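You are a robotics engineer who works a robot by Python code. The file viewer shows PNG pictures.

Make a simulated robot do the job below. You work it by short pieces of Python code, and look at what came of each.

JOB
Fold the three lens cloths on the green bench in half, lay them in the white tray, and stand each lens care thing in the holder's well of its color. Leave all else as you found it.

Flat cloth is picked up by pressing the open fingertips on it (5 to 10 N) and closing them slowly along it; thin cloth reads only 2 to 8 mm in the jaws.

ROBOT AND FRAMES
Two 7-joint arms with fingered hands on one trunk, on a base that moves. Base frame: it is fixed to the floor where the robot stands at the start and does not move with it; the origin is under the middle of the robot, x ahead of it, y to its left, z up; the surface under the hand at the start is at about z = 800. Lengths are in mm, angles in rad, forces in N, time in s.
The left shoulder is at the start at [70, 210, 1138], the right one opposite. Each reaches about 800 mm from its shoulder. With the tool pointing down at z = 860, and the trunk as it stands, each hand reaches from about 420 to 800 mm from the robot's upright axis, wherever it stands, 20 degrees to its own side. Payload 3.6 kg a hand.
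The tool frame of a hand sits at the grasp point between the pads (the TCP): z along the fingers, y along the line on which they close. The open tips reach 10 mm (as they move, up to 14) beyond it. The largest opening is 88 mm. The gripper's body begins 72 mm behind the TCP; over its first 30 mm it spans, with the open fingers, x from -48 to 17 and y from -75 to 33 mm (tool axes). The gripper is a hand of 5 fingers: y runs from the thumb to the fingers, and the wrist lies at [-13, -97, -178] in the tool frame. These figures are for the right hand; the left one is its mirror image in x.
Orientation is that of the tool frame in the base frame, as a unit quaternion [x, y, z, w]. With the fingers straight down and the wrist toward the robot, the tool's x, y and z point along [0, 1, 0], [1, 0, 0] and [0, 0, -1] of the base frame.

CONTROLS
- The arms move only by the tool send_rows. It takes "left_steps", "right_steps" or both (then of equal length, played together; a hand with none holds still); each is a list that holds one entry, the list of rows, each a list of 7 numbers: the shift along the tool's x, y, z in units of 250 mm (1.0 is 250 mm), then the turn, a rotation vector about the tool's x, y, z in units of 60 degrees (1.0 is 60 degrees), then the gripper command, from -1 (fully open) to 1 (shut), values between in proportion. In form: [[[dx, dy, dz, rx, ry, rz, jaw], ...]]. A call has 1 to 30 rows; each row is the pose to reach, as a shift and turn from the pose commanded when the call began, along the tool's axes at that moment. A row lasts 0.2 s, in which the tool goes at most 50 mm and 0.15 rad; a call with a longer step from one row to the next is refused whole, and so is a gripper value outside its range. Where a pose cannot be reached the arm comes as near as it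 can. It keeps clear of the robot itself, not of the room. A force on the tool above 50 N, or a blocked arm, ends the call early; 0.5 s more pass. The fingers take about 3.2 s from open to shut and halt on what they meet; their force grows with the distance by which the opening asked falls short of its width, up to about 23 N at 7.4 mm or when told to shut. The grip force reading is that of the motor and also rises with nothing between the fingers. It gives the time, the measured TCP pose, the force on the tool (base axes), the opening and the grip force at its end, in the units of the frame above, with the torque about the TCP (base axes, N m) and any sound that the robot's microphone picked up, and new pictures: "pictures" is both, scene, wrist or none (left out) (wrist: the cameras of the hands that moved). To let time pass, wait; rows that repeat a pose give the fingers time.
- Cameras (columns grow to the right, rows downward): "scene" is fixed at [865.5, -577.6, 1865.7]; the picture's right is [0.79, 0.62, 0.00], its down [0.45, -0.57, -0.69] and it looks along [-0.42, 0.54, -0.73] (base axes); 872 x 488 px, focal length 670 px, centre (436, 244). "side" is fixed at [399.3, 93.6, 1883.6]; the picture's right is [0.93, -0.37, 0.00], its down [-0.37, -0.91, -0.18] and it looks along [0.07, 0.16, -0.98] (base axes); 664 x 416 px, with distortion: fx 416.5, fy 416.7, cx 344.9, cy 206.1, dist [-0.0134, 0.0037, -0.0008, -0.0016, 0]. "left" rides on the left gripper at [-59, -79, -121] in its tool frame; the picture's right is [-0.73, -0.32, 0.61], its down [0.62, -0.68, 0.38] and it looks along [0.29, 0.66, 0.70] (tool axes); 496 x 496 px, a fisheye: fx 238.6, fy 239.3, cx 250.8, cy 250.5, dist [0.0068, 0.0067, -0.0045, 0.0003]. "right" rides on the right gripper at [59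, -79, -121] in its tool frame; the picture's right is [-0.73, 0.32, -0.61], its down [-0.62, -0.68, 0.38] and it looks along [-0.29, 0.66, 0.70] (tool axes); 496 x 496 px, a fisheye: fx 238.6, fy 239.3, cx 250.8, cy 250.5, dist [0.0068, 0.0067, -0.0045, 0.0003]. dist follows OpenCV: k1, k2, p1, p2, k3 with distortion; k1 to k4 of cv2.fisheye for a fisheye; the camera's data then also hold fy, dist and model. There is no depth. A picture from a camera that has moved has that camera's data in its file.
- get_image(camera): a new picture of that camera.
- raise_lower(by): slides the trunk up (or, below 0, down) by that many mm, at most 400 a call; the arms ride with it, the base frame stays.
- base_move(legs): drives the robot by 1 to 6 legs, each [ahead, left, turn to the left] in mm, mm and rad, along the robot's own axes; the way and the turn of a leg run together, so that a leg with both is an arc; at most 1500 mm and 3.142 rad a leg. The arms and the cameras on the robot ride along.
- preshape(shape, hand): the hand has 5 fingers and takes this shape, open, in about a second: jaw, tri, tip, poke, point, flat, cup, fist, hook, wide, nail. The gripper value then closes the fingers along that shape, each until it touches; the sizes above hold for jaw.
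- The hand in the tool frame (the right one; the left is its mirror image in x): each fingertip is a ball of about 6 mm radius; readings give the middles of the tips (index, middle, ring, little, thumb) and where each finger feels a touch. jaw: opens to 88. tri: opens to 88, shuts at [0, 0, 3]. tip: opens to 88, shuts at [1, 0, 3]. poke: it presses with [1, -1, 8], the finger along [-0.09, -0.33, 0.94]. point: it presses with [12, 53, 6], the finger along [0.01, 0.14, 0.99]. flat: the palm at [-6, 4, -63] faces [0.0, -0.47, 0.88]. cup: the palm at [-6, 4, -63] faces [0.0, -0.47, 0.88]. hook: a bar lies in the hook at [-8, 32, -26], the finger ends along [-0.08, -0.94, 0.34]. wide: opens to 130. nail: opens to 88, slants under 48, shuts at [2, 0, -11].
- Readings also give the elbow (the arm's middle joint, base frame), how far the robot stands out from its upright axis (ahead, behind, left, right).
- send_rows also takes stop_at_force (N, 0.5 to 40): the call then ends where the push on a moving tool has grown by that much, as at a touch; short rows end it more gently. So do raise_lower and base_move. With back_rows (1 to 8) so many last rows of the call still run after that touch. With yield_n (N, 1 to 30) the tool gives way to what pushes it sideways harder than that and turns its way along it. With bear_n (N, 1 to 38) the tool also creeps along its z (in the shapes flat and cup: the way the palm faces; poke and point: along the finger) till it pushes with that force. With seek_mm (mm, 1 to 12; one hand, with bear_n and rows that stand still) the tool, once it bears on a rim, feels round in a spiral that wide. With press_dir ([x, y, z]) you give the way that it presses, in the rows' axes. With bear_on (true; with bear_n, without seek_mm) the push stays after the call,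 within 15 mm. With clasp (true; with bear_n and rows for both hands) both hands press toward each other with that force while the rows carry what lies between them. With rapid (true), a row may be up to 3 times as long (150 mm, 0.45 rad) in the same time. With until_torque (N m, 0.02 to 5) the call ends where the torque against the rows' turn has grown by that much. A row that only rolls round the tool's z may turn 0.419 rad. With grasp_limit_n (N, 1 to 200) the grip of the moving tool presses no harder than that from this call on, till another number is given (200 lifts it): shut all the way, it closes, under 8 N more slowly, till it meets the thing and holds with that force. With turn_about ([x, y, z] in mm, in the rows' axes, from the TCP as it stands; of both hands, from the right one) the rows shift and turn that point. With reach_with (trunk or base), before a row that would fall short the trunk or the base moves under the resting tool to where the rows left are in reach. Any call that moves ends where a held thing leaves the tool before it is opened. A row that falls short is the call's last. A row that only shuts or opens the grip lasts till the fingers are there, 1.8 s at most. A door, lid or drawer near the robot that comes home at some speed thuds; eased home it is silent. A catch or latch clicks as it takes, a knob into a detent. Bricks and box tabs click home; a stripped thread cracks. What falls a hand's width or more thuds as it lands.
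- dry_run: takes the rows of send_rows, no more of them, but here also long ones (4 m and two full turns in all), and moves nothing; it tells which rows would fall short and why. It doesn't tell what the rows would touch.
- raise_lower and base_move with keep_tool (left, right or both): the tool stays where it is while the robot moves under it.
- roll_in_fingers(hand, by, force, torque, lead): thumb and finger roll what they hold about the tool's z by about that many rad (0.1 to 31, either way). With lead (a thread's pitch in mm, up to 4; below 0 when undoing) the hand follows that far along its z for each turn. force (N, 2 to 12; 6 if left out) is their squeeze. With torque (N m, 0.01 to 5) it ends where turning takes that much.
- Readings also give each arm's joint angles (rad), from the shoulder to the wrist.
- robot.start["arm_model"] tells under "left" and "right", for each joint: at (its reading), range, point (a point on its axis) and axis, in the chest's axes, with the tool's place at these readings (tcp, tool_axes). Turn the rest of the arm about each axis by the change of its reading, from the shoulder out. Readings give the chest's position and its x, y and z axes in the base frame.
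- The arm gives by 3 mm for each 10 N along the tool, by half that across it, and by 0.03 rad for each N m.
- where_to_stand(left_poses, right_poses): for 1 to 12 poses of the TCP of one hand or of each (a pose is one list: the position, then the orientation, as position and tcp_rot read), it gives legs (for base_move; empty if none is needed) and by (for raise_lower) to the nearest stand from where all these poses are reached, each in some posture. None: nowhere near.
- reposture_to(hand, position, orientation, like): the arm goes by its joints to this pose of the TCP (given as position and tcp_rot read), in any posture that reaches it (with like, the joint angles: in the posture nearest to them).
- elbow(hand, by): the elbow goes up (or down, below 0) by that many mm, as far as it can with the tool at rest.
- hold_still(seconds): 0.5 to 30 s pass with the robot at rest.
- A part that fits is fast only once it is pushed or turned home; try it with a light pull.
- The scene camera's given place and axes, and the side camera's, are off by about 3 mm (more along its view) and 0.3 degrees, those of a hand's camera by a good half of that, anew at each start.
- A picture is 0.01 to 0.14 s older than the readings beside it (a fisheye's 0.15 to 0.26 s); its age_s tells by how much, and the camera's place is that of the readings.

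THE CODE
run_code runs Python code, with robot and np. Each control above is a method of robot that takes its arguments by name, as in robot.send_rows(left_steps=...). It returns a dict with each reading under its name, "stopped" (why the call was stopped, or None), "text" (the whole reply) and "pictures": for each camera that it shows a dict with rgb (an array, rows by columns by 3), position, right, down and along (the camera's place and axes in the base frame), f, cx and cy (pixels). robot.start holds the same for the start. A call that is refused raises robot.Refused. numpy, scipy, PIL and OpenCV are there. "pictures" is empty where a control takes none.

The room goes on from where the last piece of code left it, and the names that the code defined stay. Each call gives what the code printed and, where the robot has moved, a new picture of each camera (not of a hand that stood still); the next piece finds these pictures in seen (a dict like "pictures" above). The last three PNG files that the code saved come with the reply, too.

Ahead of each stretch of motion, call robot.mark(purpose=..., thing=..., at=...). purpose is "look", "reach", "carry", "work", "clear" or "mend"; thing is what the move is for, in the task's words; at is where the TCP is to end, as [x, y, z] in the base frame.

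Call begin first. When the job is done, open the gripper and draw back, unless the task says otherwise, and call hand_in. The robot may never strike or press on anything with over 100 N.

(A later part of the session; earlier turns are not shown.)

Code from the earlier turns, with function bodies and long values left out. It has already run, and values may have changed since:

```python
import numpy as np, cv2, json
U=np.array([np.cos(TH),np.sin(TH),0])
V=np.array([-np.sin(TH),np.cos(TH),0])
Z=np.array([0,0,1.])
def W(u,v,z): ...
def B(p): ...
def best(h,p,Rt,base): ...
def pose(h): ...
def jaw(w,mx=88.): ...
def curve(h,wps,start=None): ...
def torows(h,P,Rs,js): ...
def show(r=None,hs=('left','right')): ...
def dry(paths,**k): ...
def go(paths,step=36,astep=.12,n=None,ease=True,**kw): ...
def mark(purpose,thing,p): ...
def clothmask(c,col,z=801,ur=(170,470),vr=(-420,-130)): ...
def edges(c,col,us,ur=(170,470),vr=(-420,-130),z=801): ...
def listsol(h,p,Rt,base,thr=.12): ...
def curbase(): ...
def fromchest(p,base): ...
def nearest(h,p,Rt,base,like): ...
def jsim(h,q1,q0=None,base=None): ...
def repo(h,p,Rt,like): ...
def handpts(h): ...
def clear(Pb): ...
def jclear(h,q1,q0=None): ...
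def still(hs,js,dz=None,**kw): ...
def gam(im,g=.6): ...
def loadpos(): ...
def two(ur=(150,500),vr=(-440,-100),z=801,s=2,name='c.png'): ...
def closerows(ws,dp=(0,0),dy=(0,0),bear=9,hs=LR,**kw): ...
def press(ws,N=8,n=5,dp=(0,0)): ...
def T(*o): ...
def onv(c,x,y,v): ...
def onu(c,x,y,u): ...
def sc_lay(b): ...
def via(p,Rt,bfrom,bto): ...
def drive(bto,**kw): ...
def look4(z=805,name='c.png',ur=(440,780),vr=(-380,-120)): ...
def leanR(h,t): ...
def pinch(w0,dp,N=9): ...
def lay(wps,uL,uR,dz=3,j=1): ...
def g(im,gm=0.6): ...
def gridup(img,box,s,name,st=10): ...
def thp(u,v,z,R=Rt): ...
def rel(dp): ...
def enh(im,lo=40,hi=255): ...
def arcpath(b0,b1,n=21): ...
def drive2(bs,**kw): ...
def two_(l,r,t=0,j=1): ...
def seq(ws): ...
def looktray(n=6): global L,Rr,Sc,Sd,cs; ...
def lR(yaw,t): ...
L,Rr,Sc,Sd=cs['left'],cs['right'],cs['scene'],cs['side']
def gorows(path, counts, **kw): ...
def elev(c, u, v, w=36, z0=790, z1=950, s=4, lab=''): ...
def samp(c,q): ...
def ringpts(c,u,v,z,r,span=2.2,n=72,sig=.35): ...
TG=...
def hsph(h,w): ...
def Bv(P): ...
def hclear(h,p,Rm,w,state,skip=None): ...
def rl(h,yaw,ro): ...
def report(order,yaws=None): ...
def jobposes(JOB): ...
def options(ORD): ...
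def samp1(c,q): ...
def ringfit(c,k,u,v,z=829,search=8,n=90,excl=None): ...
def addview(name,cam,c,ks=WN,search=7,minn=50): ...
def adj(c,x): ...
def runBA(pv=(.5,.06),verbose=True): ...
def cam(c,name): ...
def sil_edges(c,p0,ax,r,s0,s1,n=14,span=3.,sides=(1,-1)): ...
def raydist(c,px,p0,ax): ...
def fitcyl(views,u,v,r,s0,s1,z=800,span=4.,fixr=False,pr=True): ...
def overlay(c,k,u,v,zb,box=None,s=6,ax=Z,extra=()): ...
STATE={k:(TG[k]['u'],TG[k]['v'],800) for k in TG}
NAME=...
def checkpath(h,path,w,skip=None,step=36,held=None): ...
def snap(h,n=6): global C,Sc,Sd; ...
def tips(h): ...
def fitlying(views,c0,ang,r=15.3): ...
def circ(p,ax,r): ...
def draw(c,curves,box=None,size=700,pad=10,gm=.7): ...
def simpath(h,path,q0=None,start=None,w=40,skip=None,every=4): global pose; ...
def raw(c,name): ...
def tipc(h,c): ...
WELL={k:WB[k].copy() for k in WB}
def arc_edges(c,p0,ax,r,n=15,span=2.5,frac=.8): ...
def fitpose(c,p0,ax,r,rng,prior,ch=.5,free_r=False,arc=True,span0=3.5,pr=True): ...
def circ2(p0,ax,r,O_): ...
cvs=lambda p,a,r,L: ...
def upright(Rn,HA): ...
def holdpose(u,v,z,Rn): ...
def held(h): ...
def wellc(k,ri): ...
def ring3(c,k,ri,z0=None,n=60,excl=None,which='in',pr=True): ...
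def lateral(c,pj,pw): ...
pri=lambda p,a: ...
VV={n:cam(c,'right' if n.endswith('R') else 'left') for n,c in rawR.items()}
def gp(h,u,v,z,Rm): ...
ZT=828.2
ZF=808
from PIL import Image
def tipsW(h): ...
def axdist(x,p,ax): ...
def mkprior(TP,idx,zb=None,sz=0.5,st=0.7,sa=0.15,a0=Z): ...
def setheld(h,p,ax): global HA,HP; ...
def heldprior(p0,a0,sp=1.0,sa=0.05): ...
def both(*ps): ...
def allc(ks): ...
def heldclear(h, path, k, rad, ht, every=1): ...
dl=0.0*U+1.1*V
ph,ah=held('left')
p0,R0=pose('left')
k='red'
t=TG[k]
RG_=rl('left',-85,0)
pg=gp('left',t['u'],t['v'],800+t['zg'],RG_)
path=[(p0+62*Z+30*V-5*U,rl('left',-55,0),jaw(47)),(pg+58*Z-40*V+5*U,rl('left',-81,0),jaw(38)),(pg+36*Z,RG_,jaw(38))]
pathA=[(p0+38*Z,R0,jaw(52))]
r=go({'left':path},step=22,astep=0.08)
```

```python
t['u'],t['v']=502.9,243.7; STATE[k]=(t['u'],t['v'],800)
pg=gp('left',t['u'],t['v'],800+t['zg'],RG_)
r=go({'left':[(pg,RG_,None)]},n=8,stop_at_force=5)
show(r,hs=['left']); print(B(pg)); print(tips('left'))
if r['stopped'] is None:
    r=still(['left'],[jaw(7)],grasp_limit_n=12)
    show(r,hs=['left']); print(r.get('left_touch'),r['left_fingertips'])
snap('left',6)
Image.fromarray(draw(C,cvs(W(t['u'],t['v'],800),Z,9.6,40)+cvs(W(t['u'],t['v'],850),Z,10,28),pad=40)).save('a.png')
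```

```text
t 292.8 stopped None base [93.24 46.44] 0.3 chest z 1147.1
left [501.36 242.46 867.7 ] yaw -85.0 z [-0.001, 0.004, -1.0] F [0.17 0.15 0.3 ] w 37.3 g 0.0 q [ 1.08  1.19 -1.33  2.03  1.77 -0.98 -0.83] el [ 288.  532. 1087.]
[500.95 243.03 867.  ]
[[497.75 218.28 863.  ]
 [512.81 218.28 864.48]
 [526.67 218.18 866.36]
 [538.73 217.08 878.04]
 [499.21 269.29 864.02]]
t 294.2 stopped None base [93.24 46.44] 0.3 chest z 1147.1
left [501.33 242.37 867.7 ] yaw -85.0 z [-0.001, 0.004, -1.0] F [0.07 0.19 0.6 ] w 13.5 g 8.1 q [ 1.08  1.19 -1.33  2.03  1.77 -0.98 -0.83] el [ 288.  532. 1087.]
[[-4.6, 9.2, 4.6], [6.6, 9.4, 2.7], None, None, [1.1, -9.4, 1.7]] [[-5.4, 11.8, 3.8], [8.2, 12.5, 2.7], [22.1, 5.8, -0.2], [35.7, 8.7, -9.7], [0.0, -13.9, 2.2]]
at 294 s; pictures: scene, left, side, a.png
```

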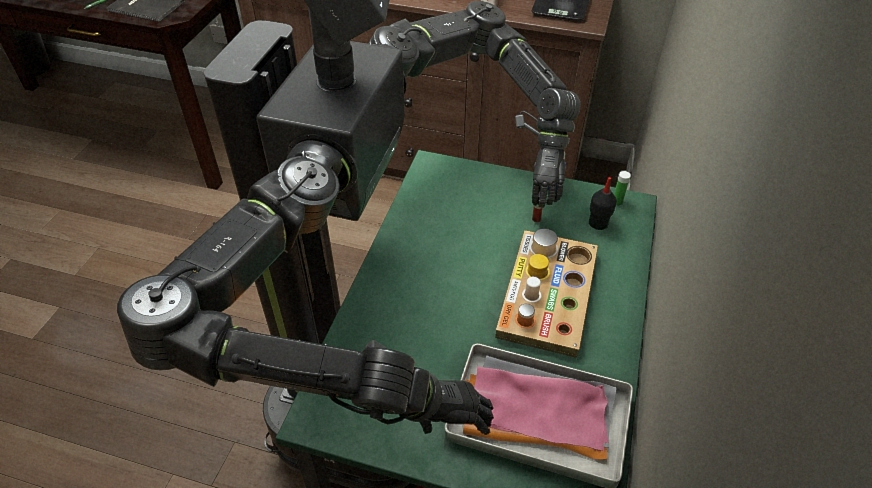

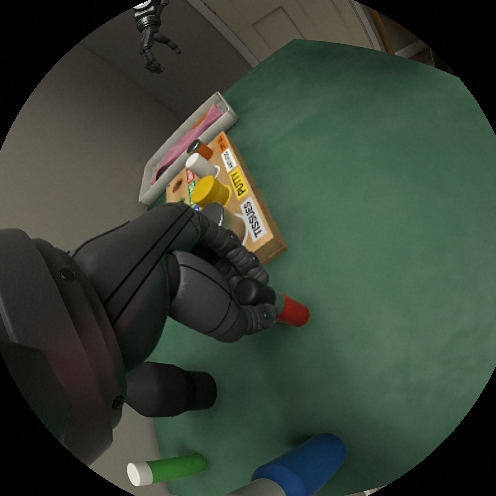

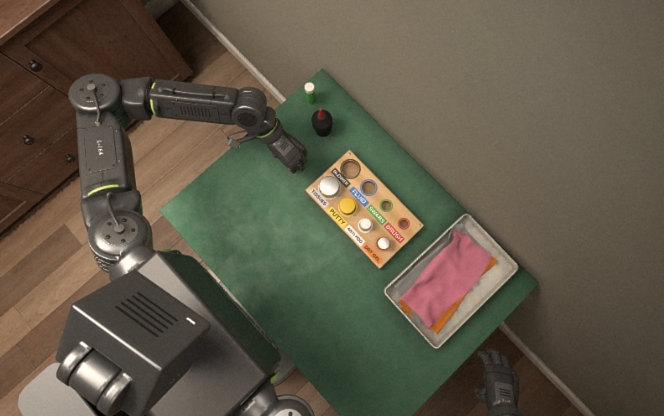

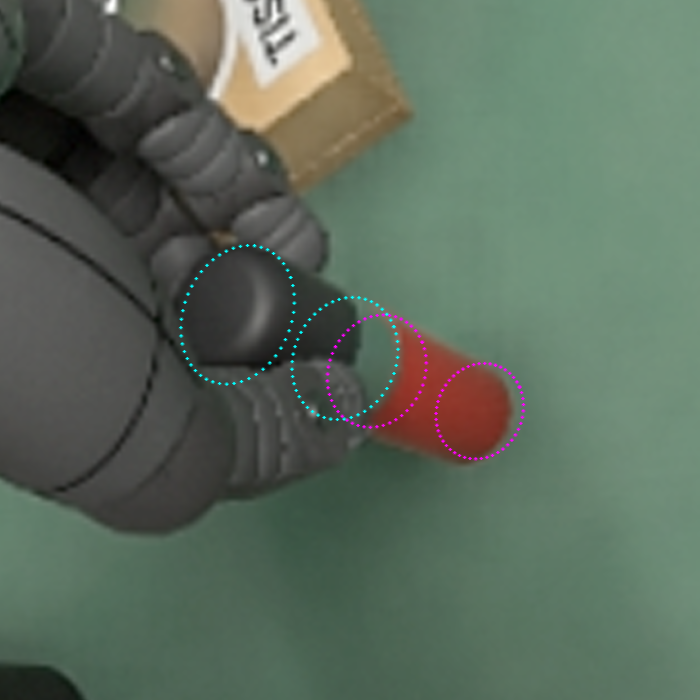

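```python
VV['R2L']=dict(C)
TP=tipsW('left')
p,ax,rr=fitpose(C,W(t['u']+1.5,t['v']+1,800.5),Z,9.7,{1:(3,36),-1:(3,30)},mkprior(TP,[0,1,4],800.5,sa=0.05,st=0.7,sz=0.7))
print([round(axdist(x,p,ax),1) for x in TP])
a=draw(C,cvs(p,ax,9.7,40)+cvs(p+54*ax,ax,10,24),pad=12,size=800)
print(fitcyl([Sc],t['u'],t['v'],9.7,5,30,fixr=True))
b=draw(Sc,cvs(p,ax,9.7,40),pad=14,size=800)
Image.fromarray(np.hstack([a,b])).save('a.png')
setheld('left',p,ax)
Rn=rl('left',-65,0)
pa,Rq=holdpose(*WELL[k],ZT+14,Rn)
p0,R0=pose('left')
path=[(p0+40*Z+5*U,R0,None),(p0+70*Z+55*U-30*V,rl('left',-78,0),None),(pa+24*Z+150*V-6*U,Rq,None),(pa+16*Z+25*V,Rq,None),(pa,Rq,None)]
print(simpath('left',path,w=15,skip=k,every=3))
print(heldclear('left',path,k,10,78))
print(dry({'left':path})['text'])
```

```text
base [504.95 243.73 800.57] axis [-0.016, -0.014, 1.0] d 19.43 inl 38/47
[np.float64(14.5), np.float64(13.9), np.float64(20.4), np.float64(34.4), np.float64(13.9)]
  u 497.21 v 371.47 d 19.40 inl 12 / 14
(np.float64(497.21343994716943), np.float64(371.47442312027664), np.float64(9.69981734381376))
HP [ 3.8  -0.75 67.13] HA [-0.02  0.01 -1.  ]
0 [502. 242. 882.] [ 1.02  1.19 -1.21  2.04  1.77 -1.04 -0.8 ] m 0.38 dq 0.12 el [ 286.  531. 1082.] 47 red
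3 [509. 242. 913.] [ 1.13  1.19 -1.23  2.04  1.82 -1.08 -0.76] m 0.34 dq 0.03 el [ 292.  531. 1096.] 75 red
6 [539. 226. 933.] [ 1.24  1.11 -1.28  1.97  1.81 -1.08 -0.66] m 0.33 dq 0.04 el [ 318.  519. 1102.] 71 black
9 [563. 203. 938.] [ 1.27  1.01 -1.3   1.9   1.75 -1.07 -0.55] m 0.34 dq 0.04 el [ 342.  502. 1100.] 72 black
12 [580. 173. 937.] [ 1.28  0.91 -1.3   1.86  1.66 -1.06 -0.42] m 0.36 dq 0.05 el [ 365.  483. 1094.] 73 silver
15 [594. 137. 936.] [ 1.27  0.8  -1.29  1.82  1.56 -1.05 -0.28] m 0.36 dq 0.05 el [ 387.  458. 1086.] 74 silver
18 [603. 100. 934.] [ 1.26  0.69 -1.28  1.79  1.45 -1.06 -0.13] m 0.35 dq 0.05 el [ 407.  431. 1078.] 77 silver
21 [606.  64. 932.] [ 1.25  0.59 -1.28  1.75  1.37 -1.08 -0.04] m 0.34 dq 0.04 el [ 422.  404. 1071.] 80 yellow
24 [608.  28. 931.] [ 1.25  0.48 -1.27  1.69  1.31 -1.1   0.01] m 0.32 dq 0.04 el [ 435.  373. 1064.] 78 white
27 [610.  -9. 929.] [ 1.24  0.36 -1.26  1.62  1.25 -1.11  0.04] m 0.30 dq 0.04 el [ 445.  341. 1058.] 73 white
30 [610. -42. 924.] [ 1.22  0.26 -1.25  1.55  1.2  -1.12  0.06] m 0.29 dq 0.03 el [ 451.  310. 1051.] 75 white
32 [610. -62. 909.] [ 1.19  0.2  -1.25  1.49  1.15 -1.11  0.06] m 0.30 dq 0.03 el [ 450.  290. 1041.] 65 orange
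min clear 46.8 ('red', array([502., 242., 882.])) min margin 0.29
[ 1.19  0.2  -1.25  1.49  1.15 -1.11  0.06]
(np.float64(15.1), 'holder', array([612., -59., 843.]))
rows 13 every row is in reach
left fingertips at the last pose, as now bent (base frame): [[596.0, 156.0, 907.0], [607.0, 165.0, 907.0], [611.0, 180.0, 910.0], [621.0, 189.0, 920.0], [581.0, 177.0, 908.0]]
every row is in reach
left fingertips at the last pose, as now bent (base frame): [[596.0, 156.0, 907.0], [607.0, 165.0, 907.0], [611.0, 180.0, 910.0], [621.0, 189.0, 920.0], [581.0, 177.0, 908.0]]
at 294 s; pictures: scene, side, a.png
```

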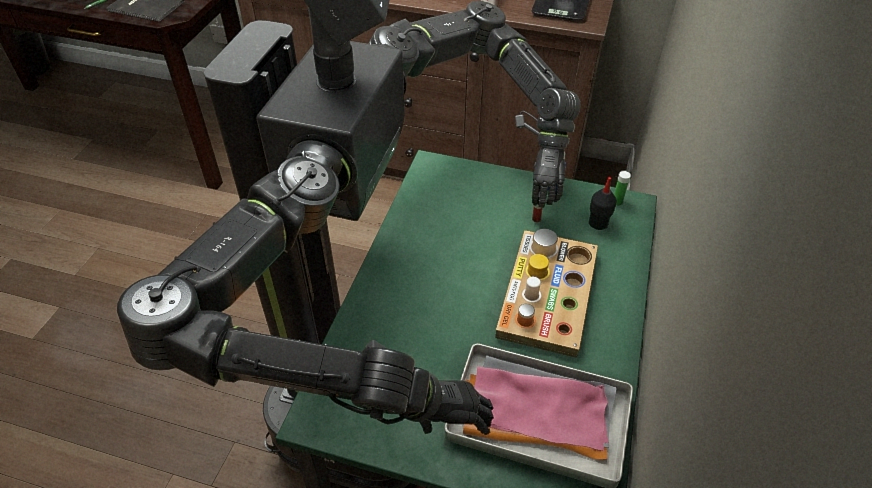

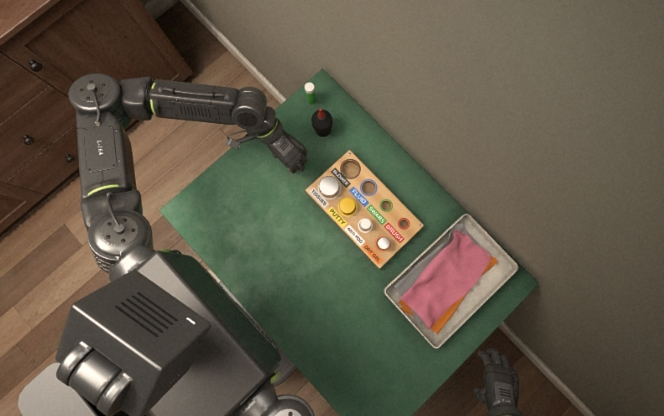

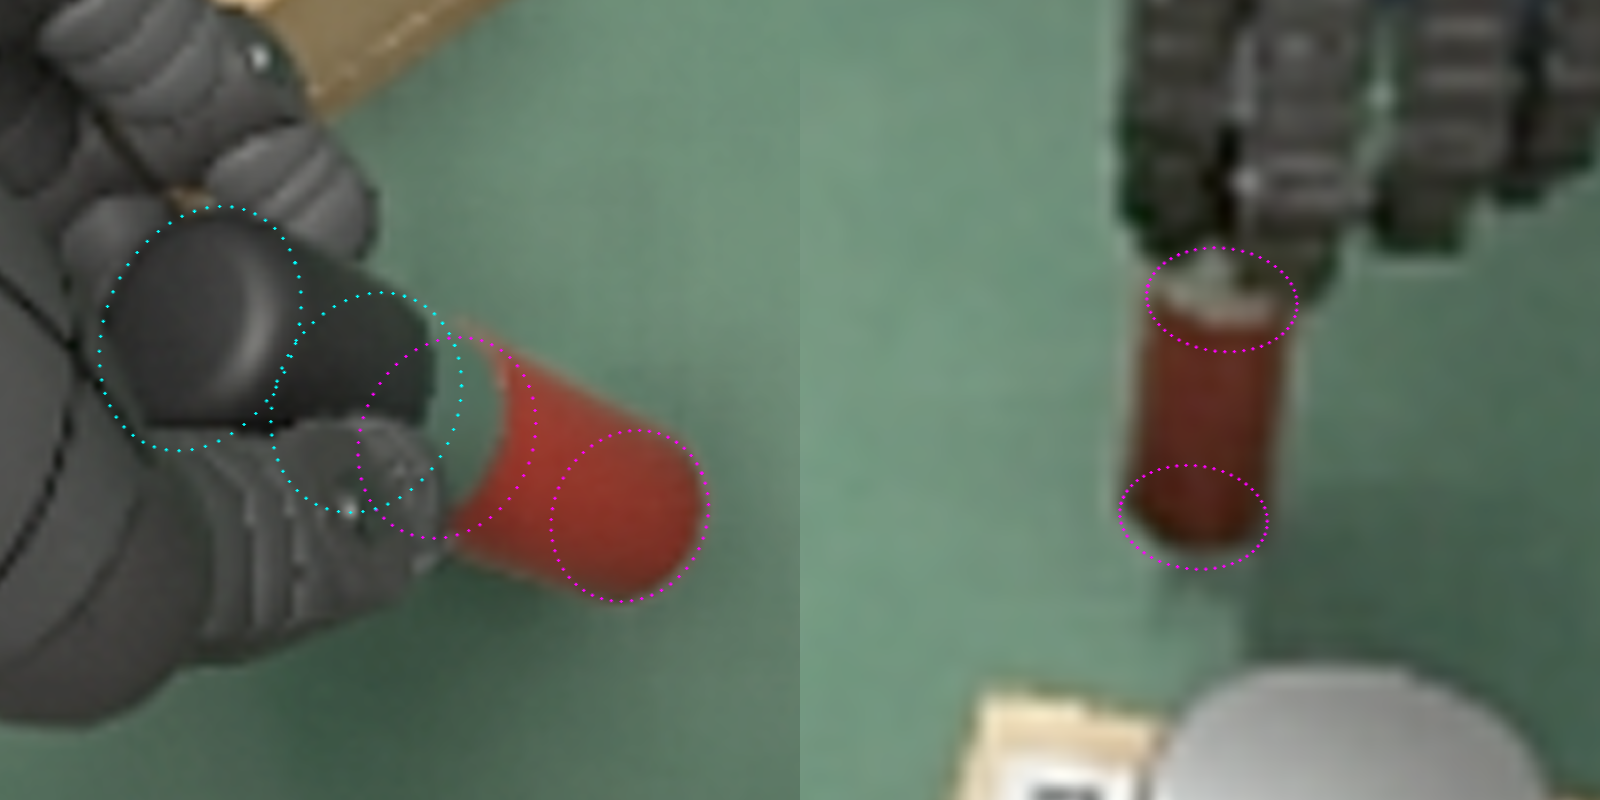

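```python
a=draw(VV['sc'],cvs(W(502.9,243.7,800.5),Z,9.7,40),pad=14,size=600)
b=draw(Sc,cvs(W(502.9,243.7,800.5),Z,9.7,40),pad=14,size=600)
Image.fromarray(np.hstack([a,b])).save('a.png')
from scipy import ndimage as ndi
def redc(c,box):
    x0,y0,x1,y1=box; im=c['rgb'][y0:y1,x0:x1].astype(float)
    m=np.clip((im[...,0]-im[...,1]*0.75)/(im[...,0]+im[...,1]+10)*3,0,1)
    return m
for c in (VV['sc'],Sc):
    m=redc(c,(528,205,546,228)); print(np.round(m.sum(1),1)); print(np.round((m[6:14]*np.arange(18)).sum()/m[6:14].sum(),2))
```

```text
[4.1 4.7 6.1 8.1 9.5 9.6 9.6 9.5 9.4 9.3 9.2 9.2 9.1 9.1 8.7 8.1 6.4 2.5 0.5 0.  0.  0.  0. ]
7.83
[2.8 3.2 4.5 7.1 8.8 8.9 8.8 8.8 8.7 8.7 8.7 8.7 8.6 8.5 8.2 7.1 4.7 1.4 0.1 0.  0.  0.  0. ]
8.66
at 294 s; pictures: a.png
```

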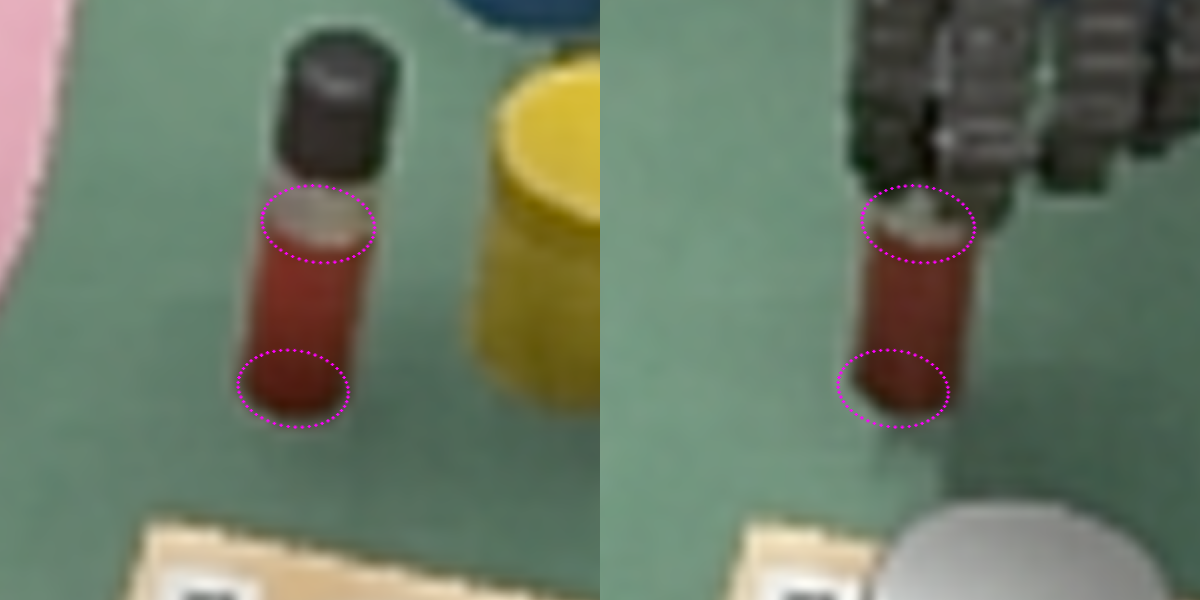

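```python
pf,_=holdpose(*WELL[k],ZF,Rn)
mark('carry',NAME[k],pf)
r=go({'left':path},step=26,astep=0.07)
show(r,hs=['left']); print(r['left_touch'],r['left_fingertips'])
snap('left',8)
ph,ah=held('left')
print('pred',B(ph),ah)
TP=tipsW('left')
p,ax,_=fitpose(C,ph,ah,9.7,{1:(8,36),-1:(8,30)},both(heldprior(ph,ah,1.0,0.03),mkprior(TP,[0,1,4],None,st=1.0,sa=1)))
print(WELL[k])
o=ring3(C,k,10.7)
a=draw(C,cvs(ph,ah,9.7,40)+wellc(k,10.7),pad=10,size=800)
b=draw(Sc,cvs(ph,ah,9.7,40)+wellc(k,10.7),pad=10,size=800)
Image.fromarray(np.hstack([a,b])).save('a.png')
```

```text
t 298.8 stopped None base [93.24 46.44] 0.3 chest z 1147.4
left [611.46 -61.62 910.6 ] yaw -65.1 z [-0.009, -0.018, -1.0] F [0.15 0.37 0.1 ] w 13.9 g 8.0 q [ 1.33  0.24 -1.45  1.51  1.27 -0.96  0.13] el [ 460.  303. 1080.]
[[-4.3, 7.1, 2.7], [6.5, 7.5, 2.9], None, None, [-0.9, -9.5, 2.2]] [[-6.6, 10.3, 3.3], [8.5, 11.4, 2.8], [22.1, 5.8, -0.2], [35.7, 8.7, -9.7], [0.1, -14.4, 2.0]]
pred [613.95 -60.57 843.41] [-0.  0.  1.]
  base [612.67 -59.7  843.23] axis [0.009, 0.0, 1.0] d 19.41 inl 42/45
[612.33 -60.92]
  ring 613.36 -60.06 828.40 r 10.69 38 / 38
at 299 s; pictures: scene, left, side, a.png
```

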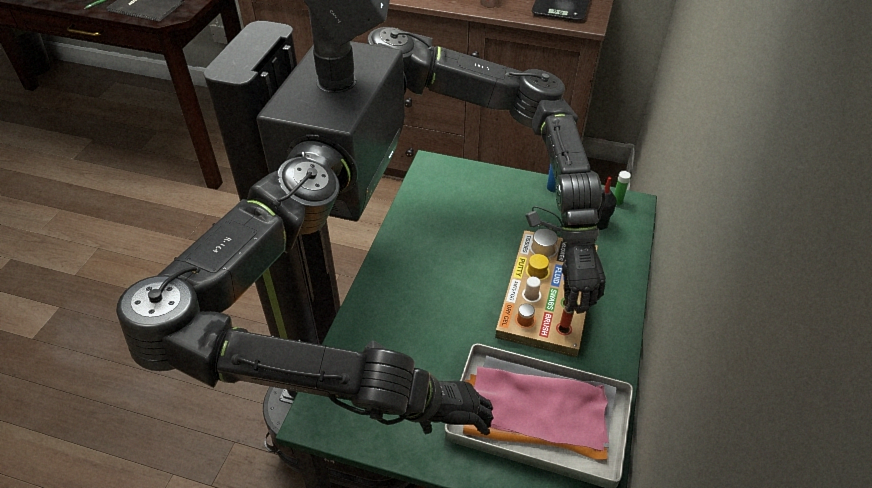

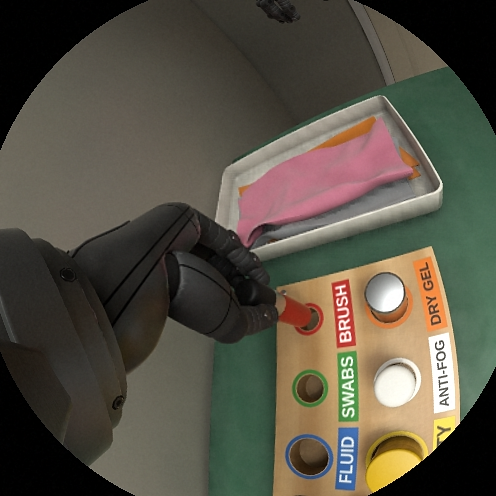

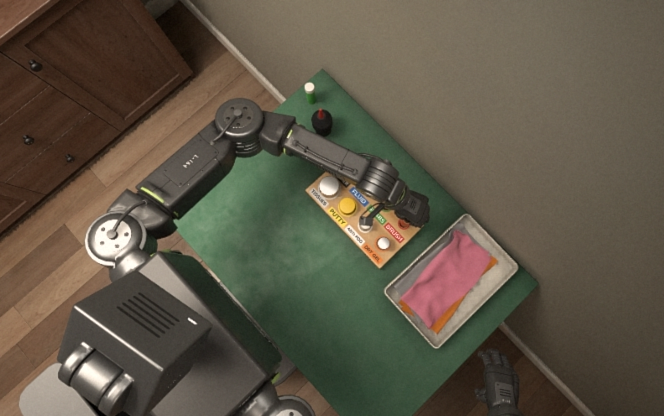

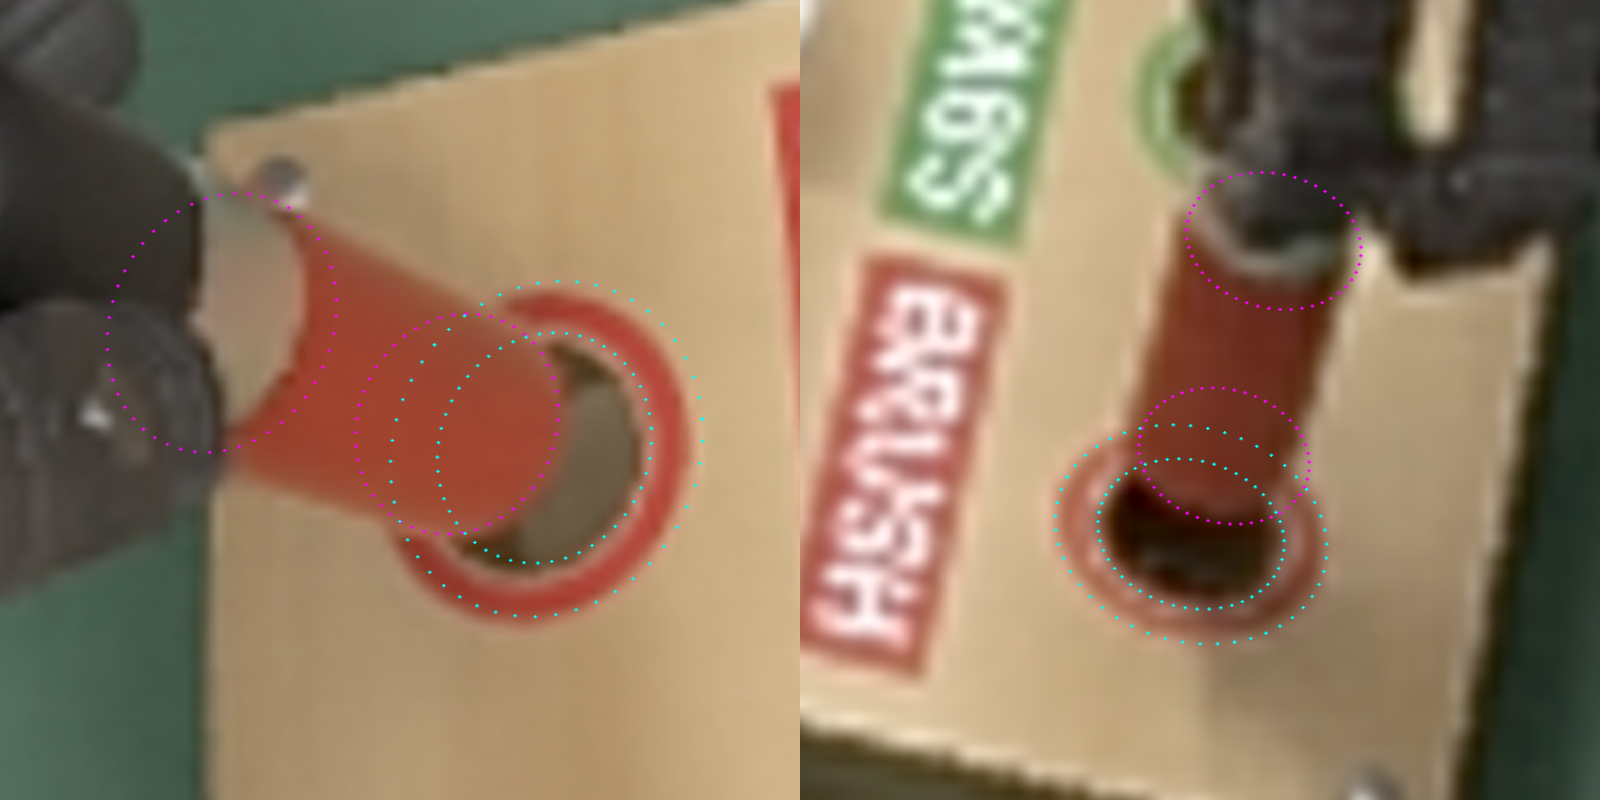

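```python
setheld('left',p,ax)
p0,R0=pose('left')
dl=0.6*U-0.35*V
r=go({'left':[(p0+dl-10*Z,R0,None),(p0+dl-(843.2-ZF+0.3)*Z,R0,None)]},n=10,ease=False,stop_at_force=3.5)
show(r,hs=['left'])
snap('left',4)
ph,ah=held('left'); print('pred base',B(ph))
a=draw(C,cvs(ph+20*ah,ah,9.7,24)+wellc(k,10.7),pad=14,size=700)
b=draw(Sc,cvs(ph+20*ah,ah,9.7,24)+wellc(k,10.7),pad=14,size=700)
Image.fromarray(np.hstack([a,b])).save('a.png')
```

```text
HP [ 3.01 -2.07 67.31] HA [-0.01  0.02 -1.  ]
t 301.2 stopped None base [93.24 46.44] 0.3 chest z 1147.4
left [611.9  -61.58 875.4 ] yaw -65.0 z [-0.009, -0.018, -1.0] F [ 0.46 -0.18  0.8 ] w 13.9 g 8.4 q [ 1.27  0.23 -1.47  1.47  1.23 -0.91  0.11] el [ 456.  300. 1061.]
pred base [613.12 -59.66 808.03]
at 301 s; pictures: scene, left, side, a.png
```

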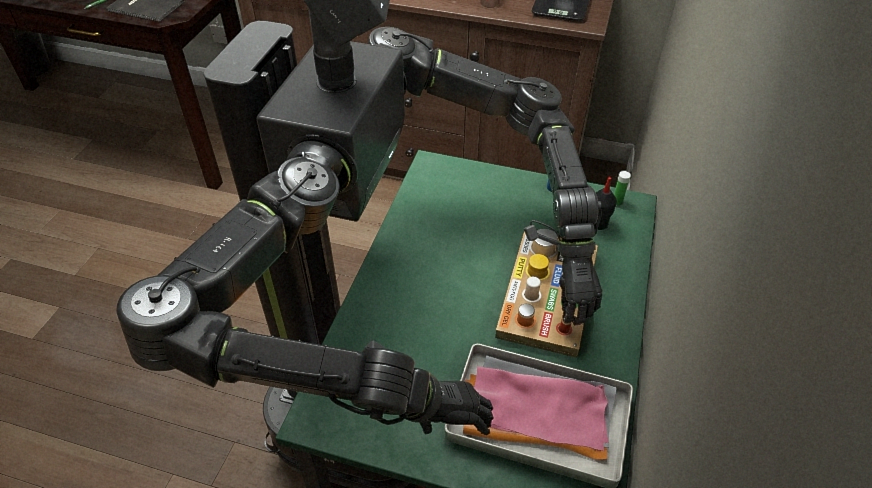

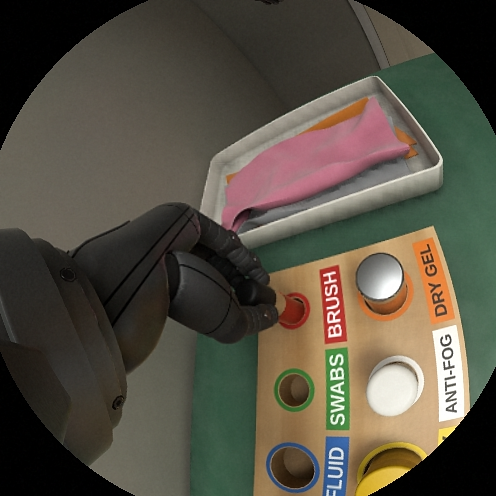

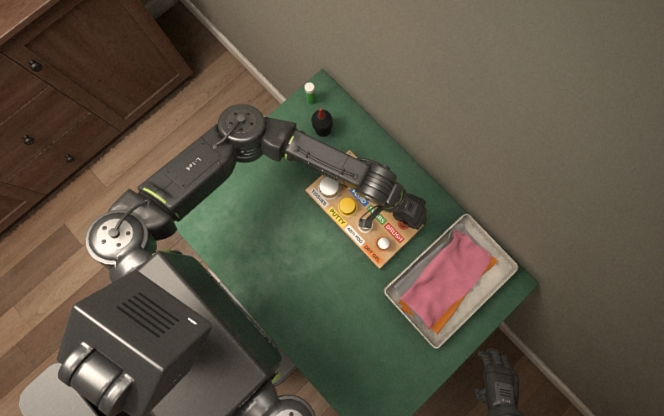

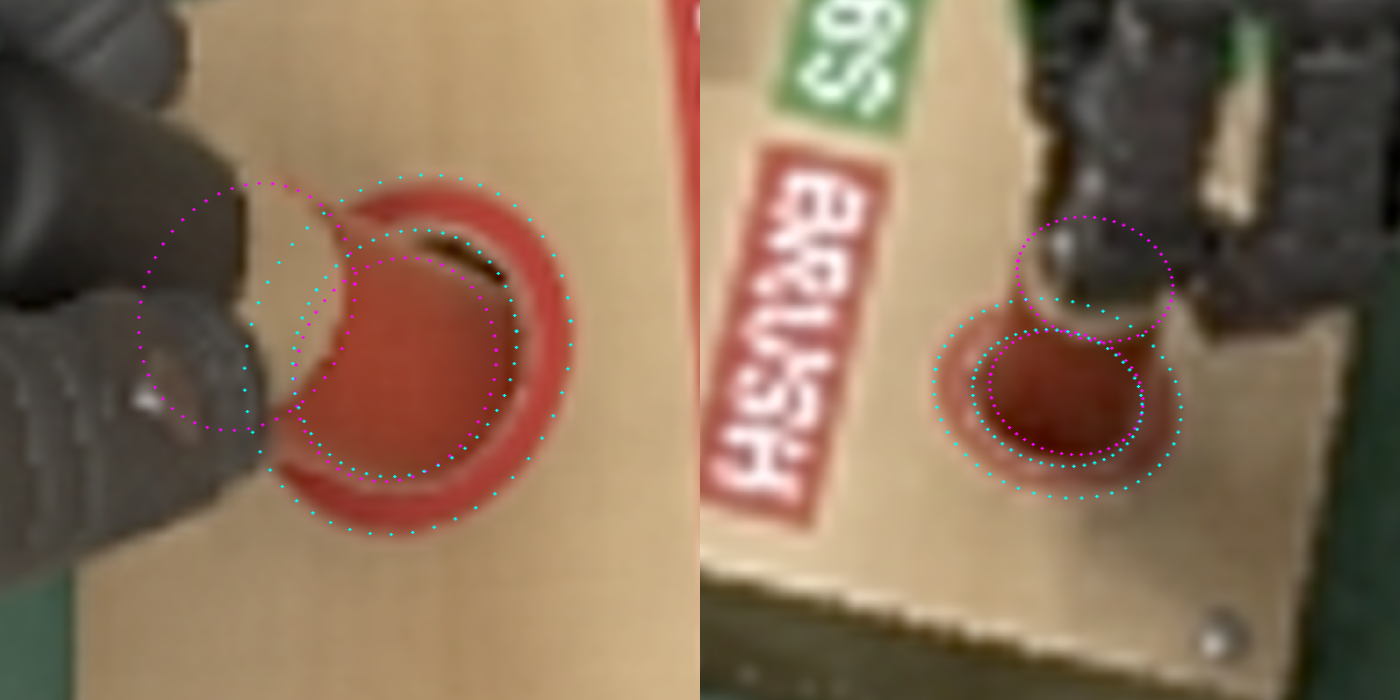

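```python
STATE['red']=(*WELL['red'],ZF)
print('green'); fitcyl([VV[x] for x in ['Y1L','Y2L','R1L','R2L','P0L','sc']],676.5,355,11.8,8,55)
fitcyl([VV[x] for x in ['Y1L','Y2L','R1L','R2L','P0L','S1R','S2R','sc']],676.5,355,12.5,68,80)
print('black'); fitcyl([VV[x] for x in ['R1L','R2L','S1R','S2R']],640,272.2,21.1,3,16)
print('blue'); fitcyl([VV[x] for x in ['Y1L','Y2L','R1L','S1R','S2R','S3R']],524.5,363,16.9,35,70)
ims=[draw(VV[n],allc(['green']),pad=12,size=600) for n in ['Y2L','R1L','S1R']]
Image.fromarray(np.hstack(ims)).save('a.png')
ims=[draw(VV[n],allc(['black']),pad=12,size=600) for n in ['R1L','S1R','S2R']]
Image.fromarray(np.hstack(ims)).save('b.png')
```

```text
green
  u 674.71 v 354.55 d 23.19 inl 119 / 165
  u 675.36 v 355.44 d 23.26 inl 133 / 193
black
  u 639.84 v 272.14 d 42.34 inl 95 / 110
blue
  u 524.58 v 361.74 d 33.88 inl 136 / 165
at 301 s; pictures: a.png, b.png
```

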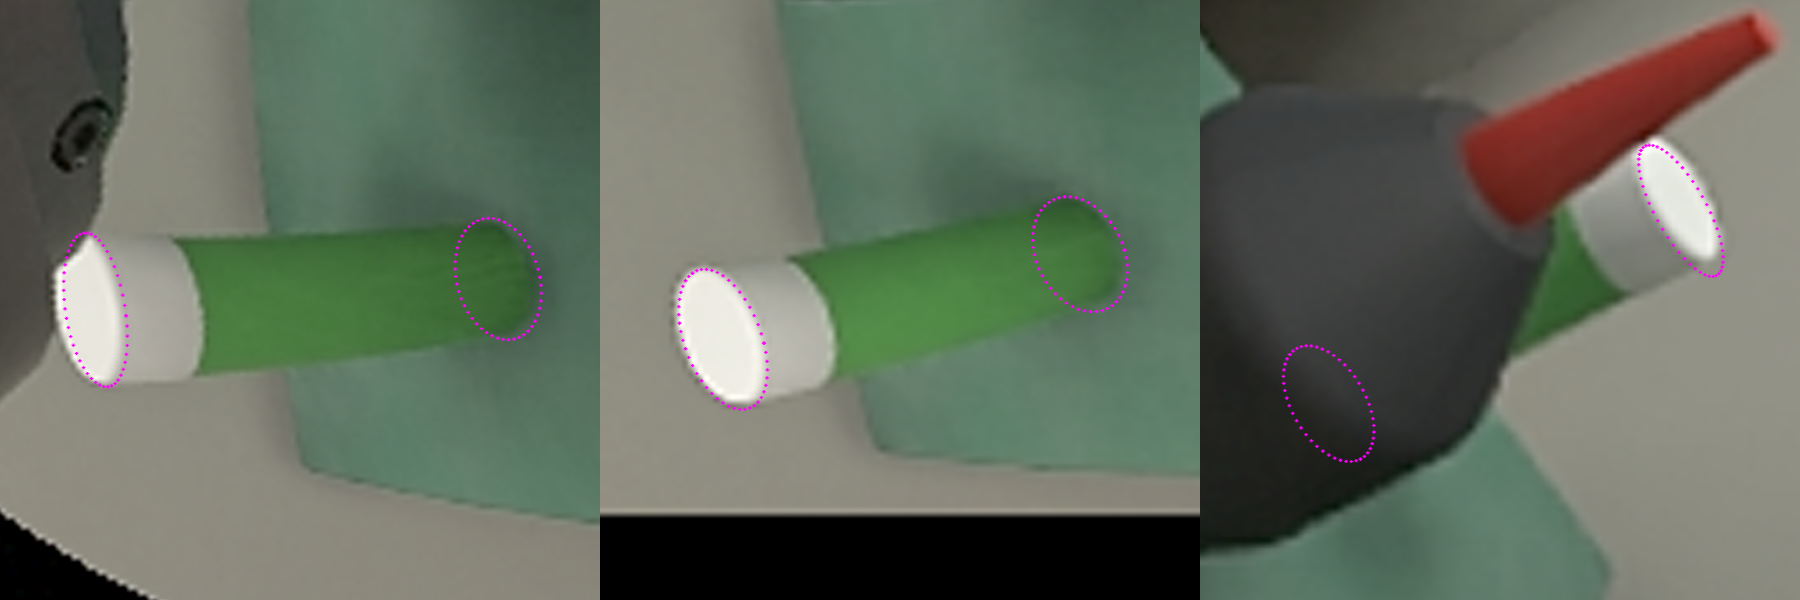

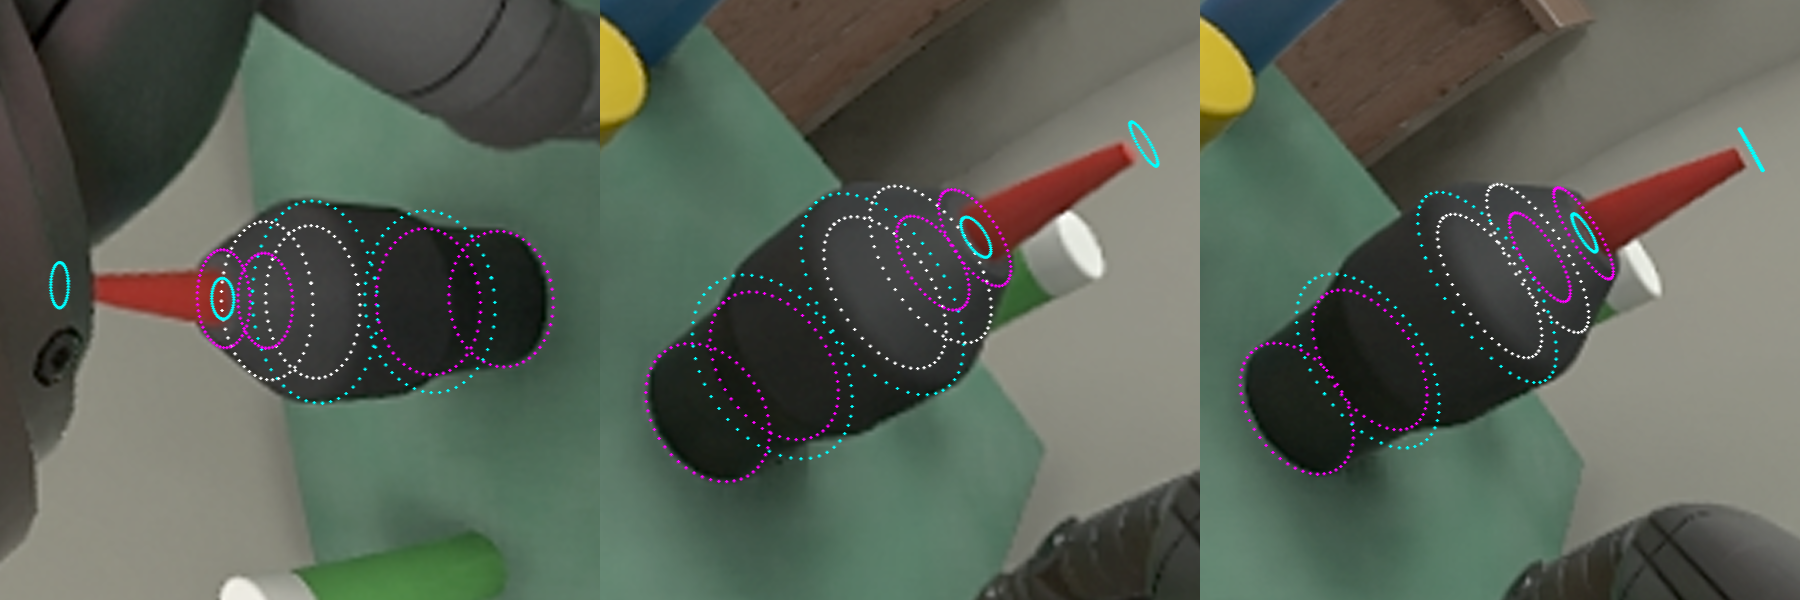

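```python
k='green'; t=TG[k]; t['u'],t['v']=676.5,355.3; STATE[k]=(t['u'],t['v'],800); t['prof']=[(0,84,12.7)]
TG['black']['prof'][-1]=(96,135.5,5)
for zg in (60,70):
  for ro in (0,8):
    s=''
    for yaw in (-60,-50,-40,-30):
        R_=rl('left',yaw,ro); pg_=gp('left',t['u'],t['v'],800+zg,R_); pw_=gp('left',*WELL[k],ZF+zg,R_)
        c1=hclear('left',pg_,R_,42,STATE,k); c2=hclear('left',pw_,R_,36,STATE,k)
        s+=f' {yaw}: {c1[0]:.0f}{c1[1][:4]}/{best("left",pg_,R_,curbase())[0]:.2f} -> {c2[0]:.0f}{c2[1][:4]}/{best("left",pw_,R_,curbase())[0]:.2f} |'
    print(zg,ro,s)
t['zg']=61; t['d']=23.5
RG_=rl('left',-45,4); pg=gp('left',t['u'],t['v'],800+t['zg'],RG_)
p0,R0=pose('left')
pathA=[(p0+34*Z,R0,jaw(34))]
path=[(p0+62*Z+50*V+5*U,rl('left',-62,1),jaw(36)),(W(645,200,975),rl('left',-52,3),jaw(42)),(W(668,325,968),RG_,jaw(42)),(pg+75*Z,RG_,jaw(42)),(pg+45*Z,RG_,jaw(42))]
print(simpath('left',pathA+path,w=42,skip=None,every=3))
print(dry({'left':pathA+path})['text'])
```

```text
60 0  -60: 26gree/0.58 -> 14red/0.73 | -50: 24wall/0.65 -> 19red/0.67 | -40: 23wall/0.71 -> 25red/0.61 | -30: 24wall/0.76 -> 31red/0.54 |
60 8  -60: 27gree/0.68 -> 11red/0.67 | -50: 27gree/0.74 -> 15red/0.60 | -40: 27gree/0.78 -> 21red/0.55 | -30: 27gree/0.75 -> 28red/0.48 |
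70 0  -60: 27wall/0.57 -> 15red/0.72 | -50: 24wall/0.64 -> 20red/0.67 | -40: 23wall/0.72 -> 25red/0.60 | -30: 24wall/0.76 -> 31red/0.54 |
70 8  -60: 34wall/0.67 -> 13red/0.68 | -50: 30wall/0.74 -> 18red/0.61 | -40: 28wall/0.77 -> 23red/0.55 | -30: 28wall/0.73 -> 29red/0.48 |
0 [612. -62. 883.] [ 1.31  0.23 -1.5   1.47  1.27 -0.9   0.11] m 0.51 dq 0.04 el [ 459.  299. 1071.] 10 red
3 [612. -62. 903.] [ 1.35  0.24 -1.49  1.49  1.29 -0.93  0.12] m 0.49 dq 0.01 el [ 461.  300. 1083.] 16 red
6 [613. -48. 923.] [ 1.39  0.28 -1.49  1.54  1.3  -0.95  0.16] m 0.46 dq 0.03 el [ 462.  313. 1097.] 28 red
9 [617. -10. 938.] [ 1.45  0.39 -1.51  1.63  1.33 -0.96  0.18] m 0.45 dq 0.03 el [ 456.  345. 1113.] 46 red
12 [621.  23. 948.] [ 1.49  0.48 -1.53  1.69  1.37 -0.95  0.18] m 0.46 dq 0.03 el [ 448.  372. 1125.] 71 red
15 [625.  57. 956.] [ 1.53  0.57 -1.56  1.73  1.41 -0.93  0.16] m 0.48 dq 0.03 el [ 436.  398. 1137.] 78 wall
18 [629.  92. 964.] [ 1.57  0.66 -1.59  1.76  1.46 -0.92  0.12] m 0.50 dq 0.03 el [ 423.  422. 1148.] 73 wall
21 [634. 127. 970.] [ 1.62  0.75 -1.63  1.78  1.51 -0.9   0.07] m 0.52 dq 0.03 el [ 407.  443. 1157.] 68 wall
24 [639. 163. 974.] [ 1.66  0.83 -1.68  1.78  1.57 -0.88  0.01] m 0.54 dq 0.02 el [ 391.  462. 1166.] 63 wall
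27 [645. 198. 975.] [ 1.71  0.89 -1.74  1.77  1.63 -0.85 -0.06] m 0.56 dq 0.03 el [ 376.  477. 1172.] 55 black
30 [651. 234. 975.] [ 1.76  0.95 -1.8   1.74  1.69 -0.83 -0.14] m 0.58 dq 0.03 el [ 361.  489. 1178.] 33 black
33 [657. 271. 973.] [ 1.81  1.   -1.88  1.7   1.76 -0.81 -0.24] m 0.60 dq 0.03 el [ 348.  499. 1183.] 32 black
36 [664. 305. 970.] [ 1.85  1.04 -1.95  1.64  1.83 -0.79 -0.33] m 0.62 dq 0.03 el [ 338.  506. 1187.] 38 wall
39 [671. 336. 963.] [ 1.87  1.05 -2.01  1.57  1.91 -0.77 -0.43] m 0.56 dq 0.05 el [ 333.  509. 1187.] 31 wall
42 [675. 353. 933.] [ 1.8   1.05 -2.02  1.51  1.96 -0.73 -0.53] m 0.55 dq 0.03 el [ 335.  509. 1175.] 26 wall
44 [675. 353. 909.] [ 1.73  1.05 -1.99  1.5   1.94 -0.69 -0.55] m 0.57 dq 0.04 el [ 338.  508. 1163.] 20 green
min clear 10.3 ('red', array([612., -62., 883.])) min margin 0.45
[ 1.73  1.05 -1.99  1.5   1.94 -0.69 -0.55]
rows 21 every row is in reach
left fingertips at the last pose, as now bent (base frame): [[504.0, 567.0, 905.0], [511.0, 580.0, 906.0], [511.0, 595.0, 910.0], [517.0, 606.0, 921.0], [482.0, 583.0, 906.0]]
every row is in reach
left fingertips at the last pose, as now bent (base frame): [[504.0, 567.0, 905.0], [511.0, 580.0, 906.0], [511.0, 595.0, 910.0], [517.0, 606.0, 921.0], [482.0, 583.0, 906.0]]
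at 301 s; pictures: scene, side
```

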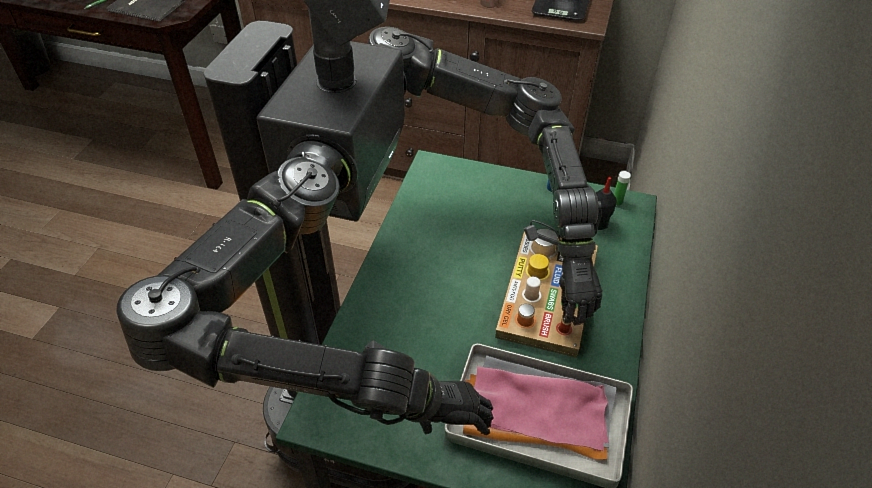

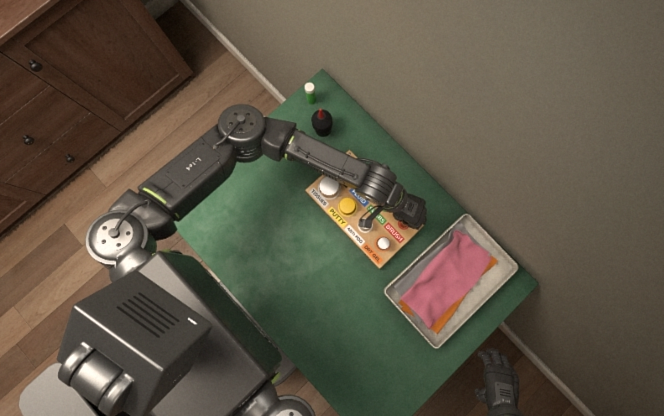

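```python
mark('clear',NAME['red'],p0+34*Z)
r=still(['left'],[jaw(34)]); show(r,hs=['left'])
r=go({'left':pathA},n=4); show(r,hs=['left'])
mark('reach',NAME[k],pg)
r=go({'left':path},step=26,astep=0.08); show(r,hs=['left'])
snap('left',6); VV['G1L']=dict(C)
print(fitcyl([C],t['u'],t['v'],11.8,6,55,fixr=True))
print(tips('left'))
Image.fromarray(draw(C,cvs(W(t['u'],t['v'],800),Z,11.8,68)+cvs(W(t['u'],t['v'],868),Z,12.5,16),pad=40)).save('a.png')
```

```text
t 302.5 stopped None base [93.24 46.44] 0.3 chest z 1147.4
left [611.77 -61.64 875.2 ] yaw -65.0 z [-0.009, -0.018, -1.0] F [ 0.95 -0.05  0.4 ] w 31.7 g 0.0 q [ 1.27  0.23 -1.47  1.47  1.23 -0.91  0.11] el [ 456.  300. 1061.]
t 303.7 stopped None base [93.24 46.44] 0.3 chest z 1147.4
left [612.29 -61.41 908.8 ] yaw -65.1 z [-0.009, -0.018, -1.0] F [-0.26  0.43 -0.4 ] w 32.0 g 0.0 q [ 1.32  0.24 -1.44  1.5   1.26 -0.97  0.12] el [ 459.  302. 1076.]
t 309.0 stopped None base [93.24 46.44] 0.3 chest z 1147.9
left [673.11 354.08 909.5 ] yaw -44.5 z [0.047, 0.049, -0.998] F [0.58 0.09 0.2 ] w 41.2 g 0.1 q [ 1.25  1.08 -1.3   1.52  1.62 -0.92 -0.45] el [ 324.  515. 1101.]
  u 676.41 v 356.28 d 23.60 inl 26 / 28
(np.float64(676.4145178099867), np.float64(356.2845692376646), np.float64(11.79978280132738))
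[[688.87 331.46 905.93]
 [699.61 342.79 907.79]
 [708.06 351.67 910.32]
 [717.88 358.5  923.15]
 [654.11 373.41 907.25]]
at 309 s; pictures: scene, left, side, a.png
```

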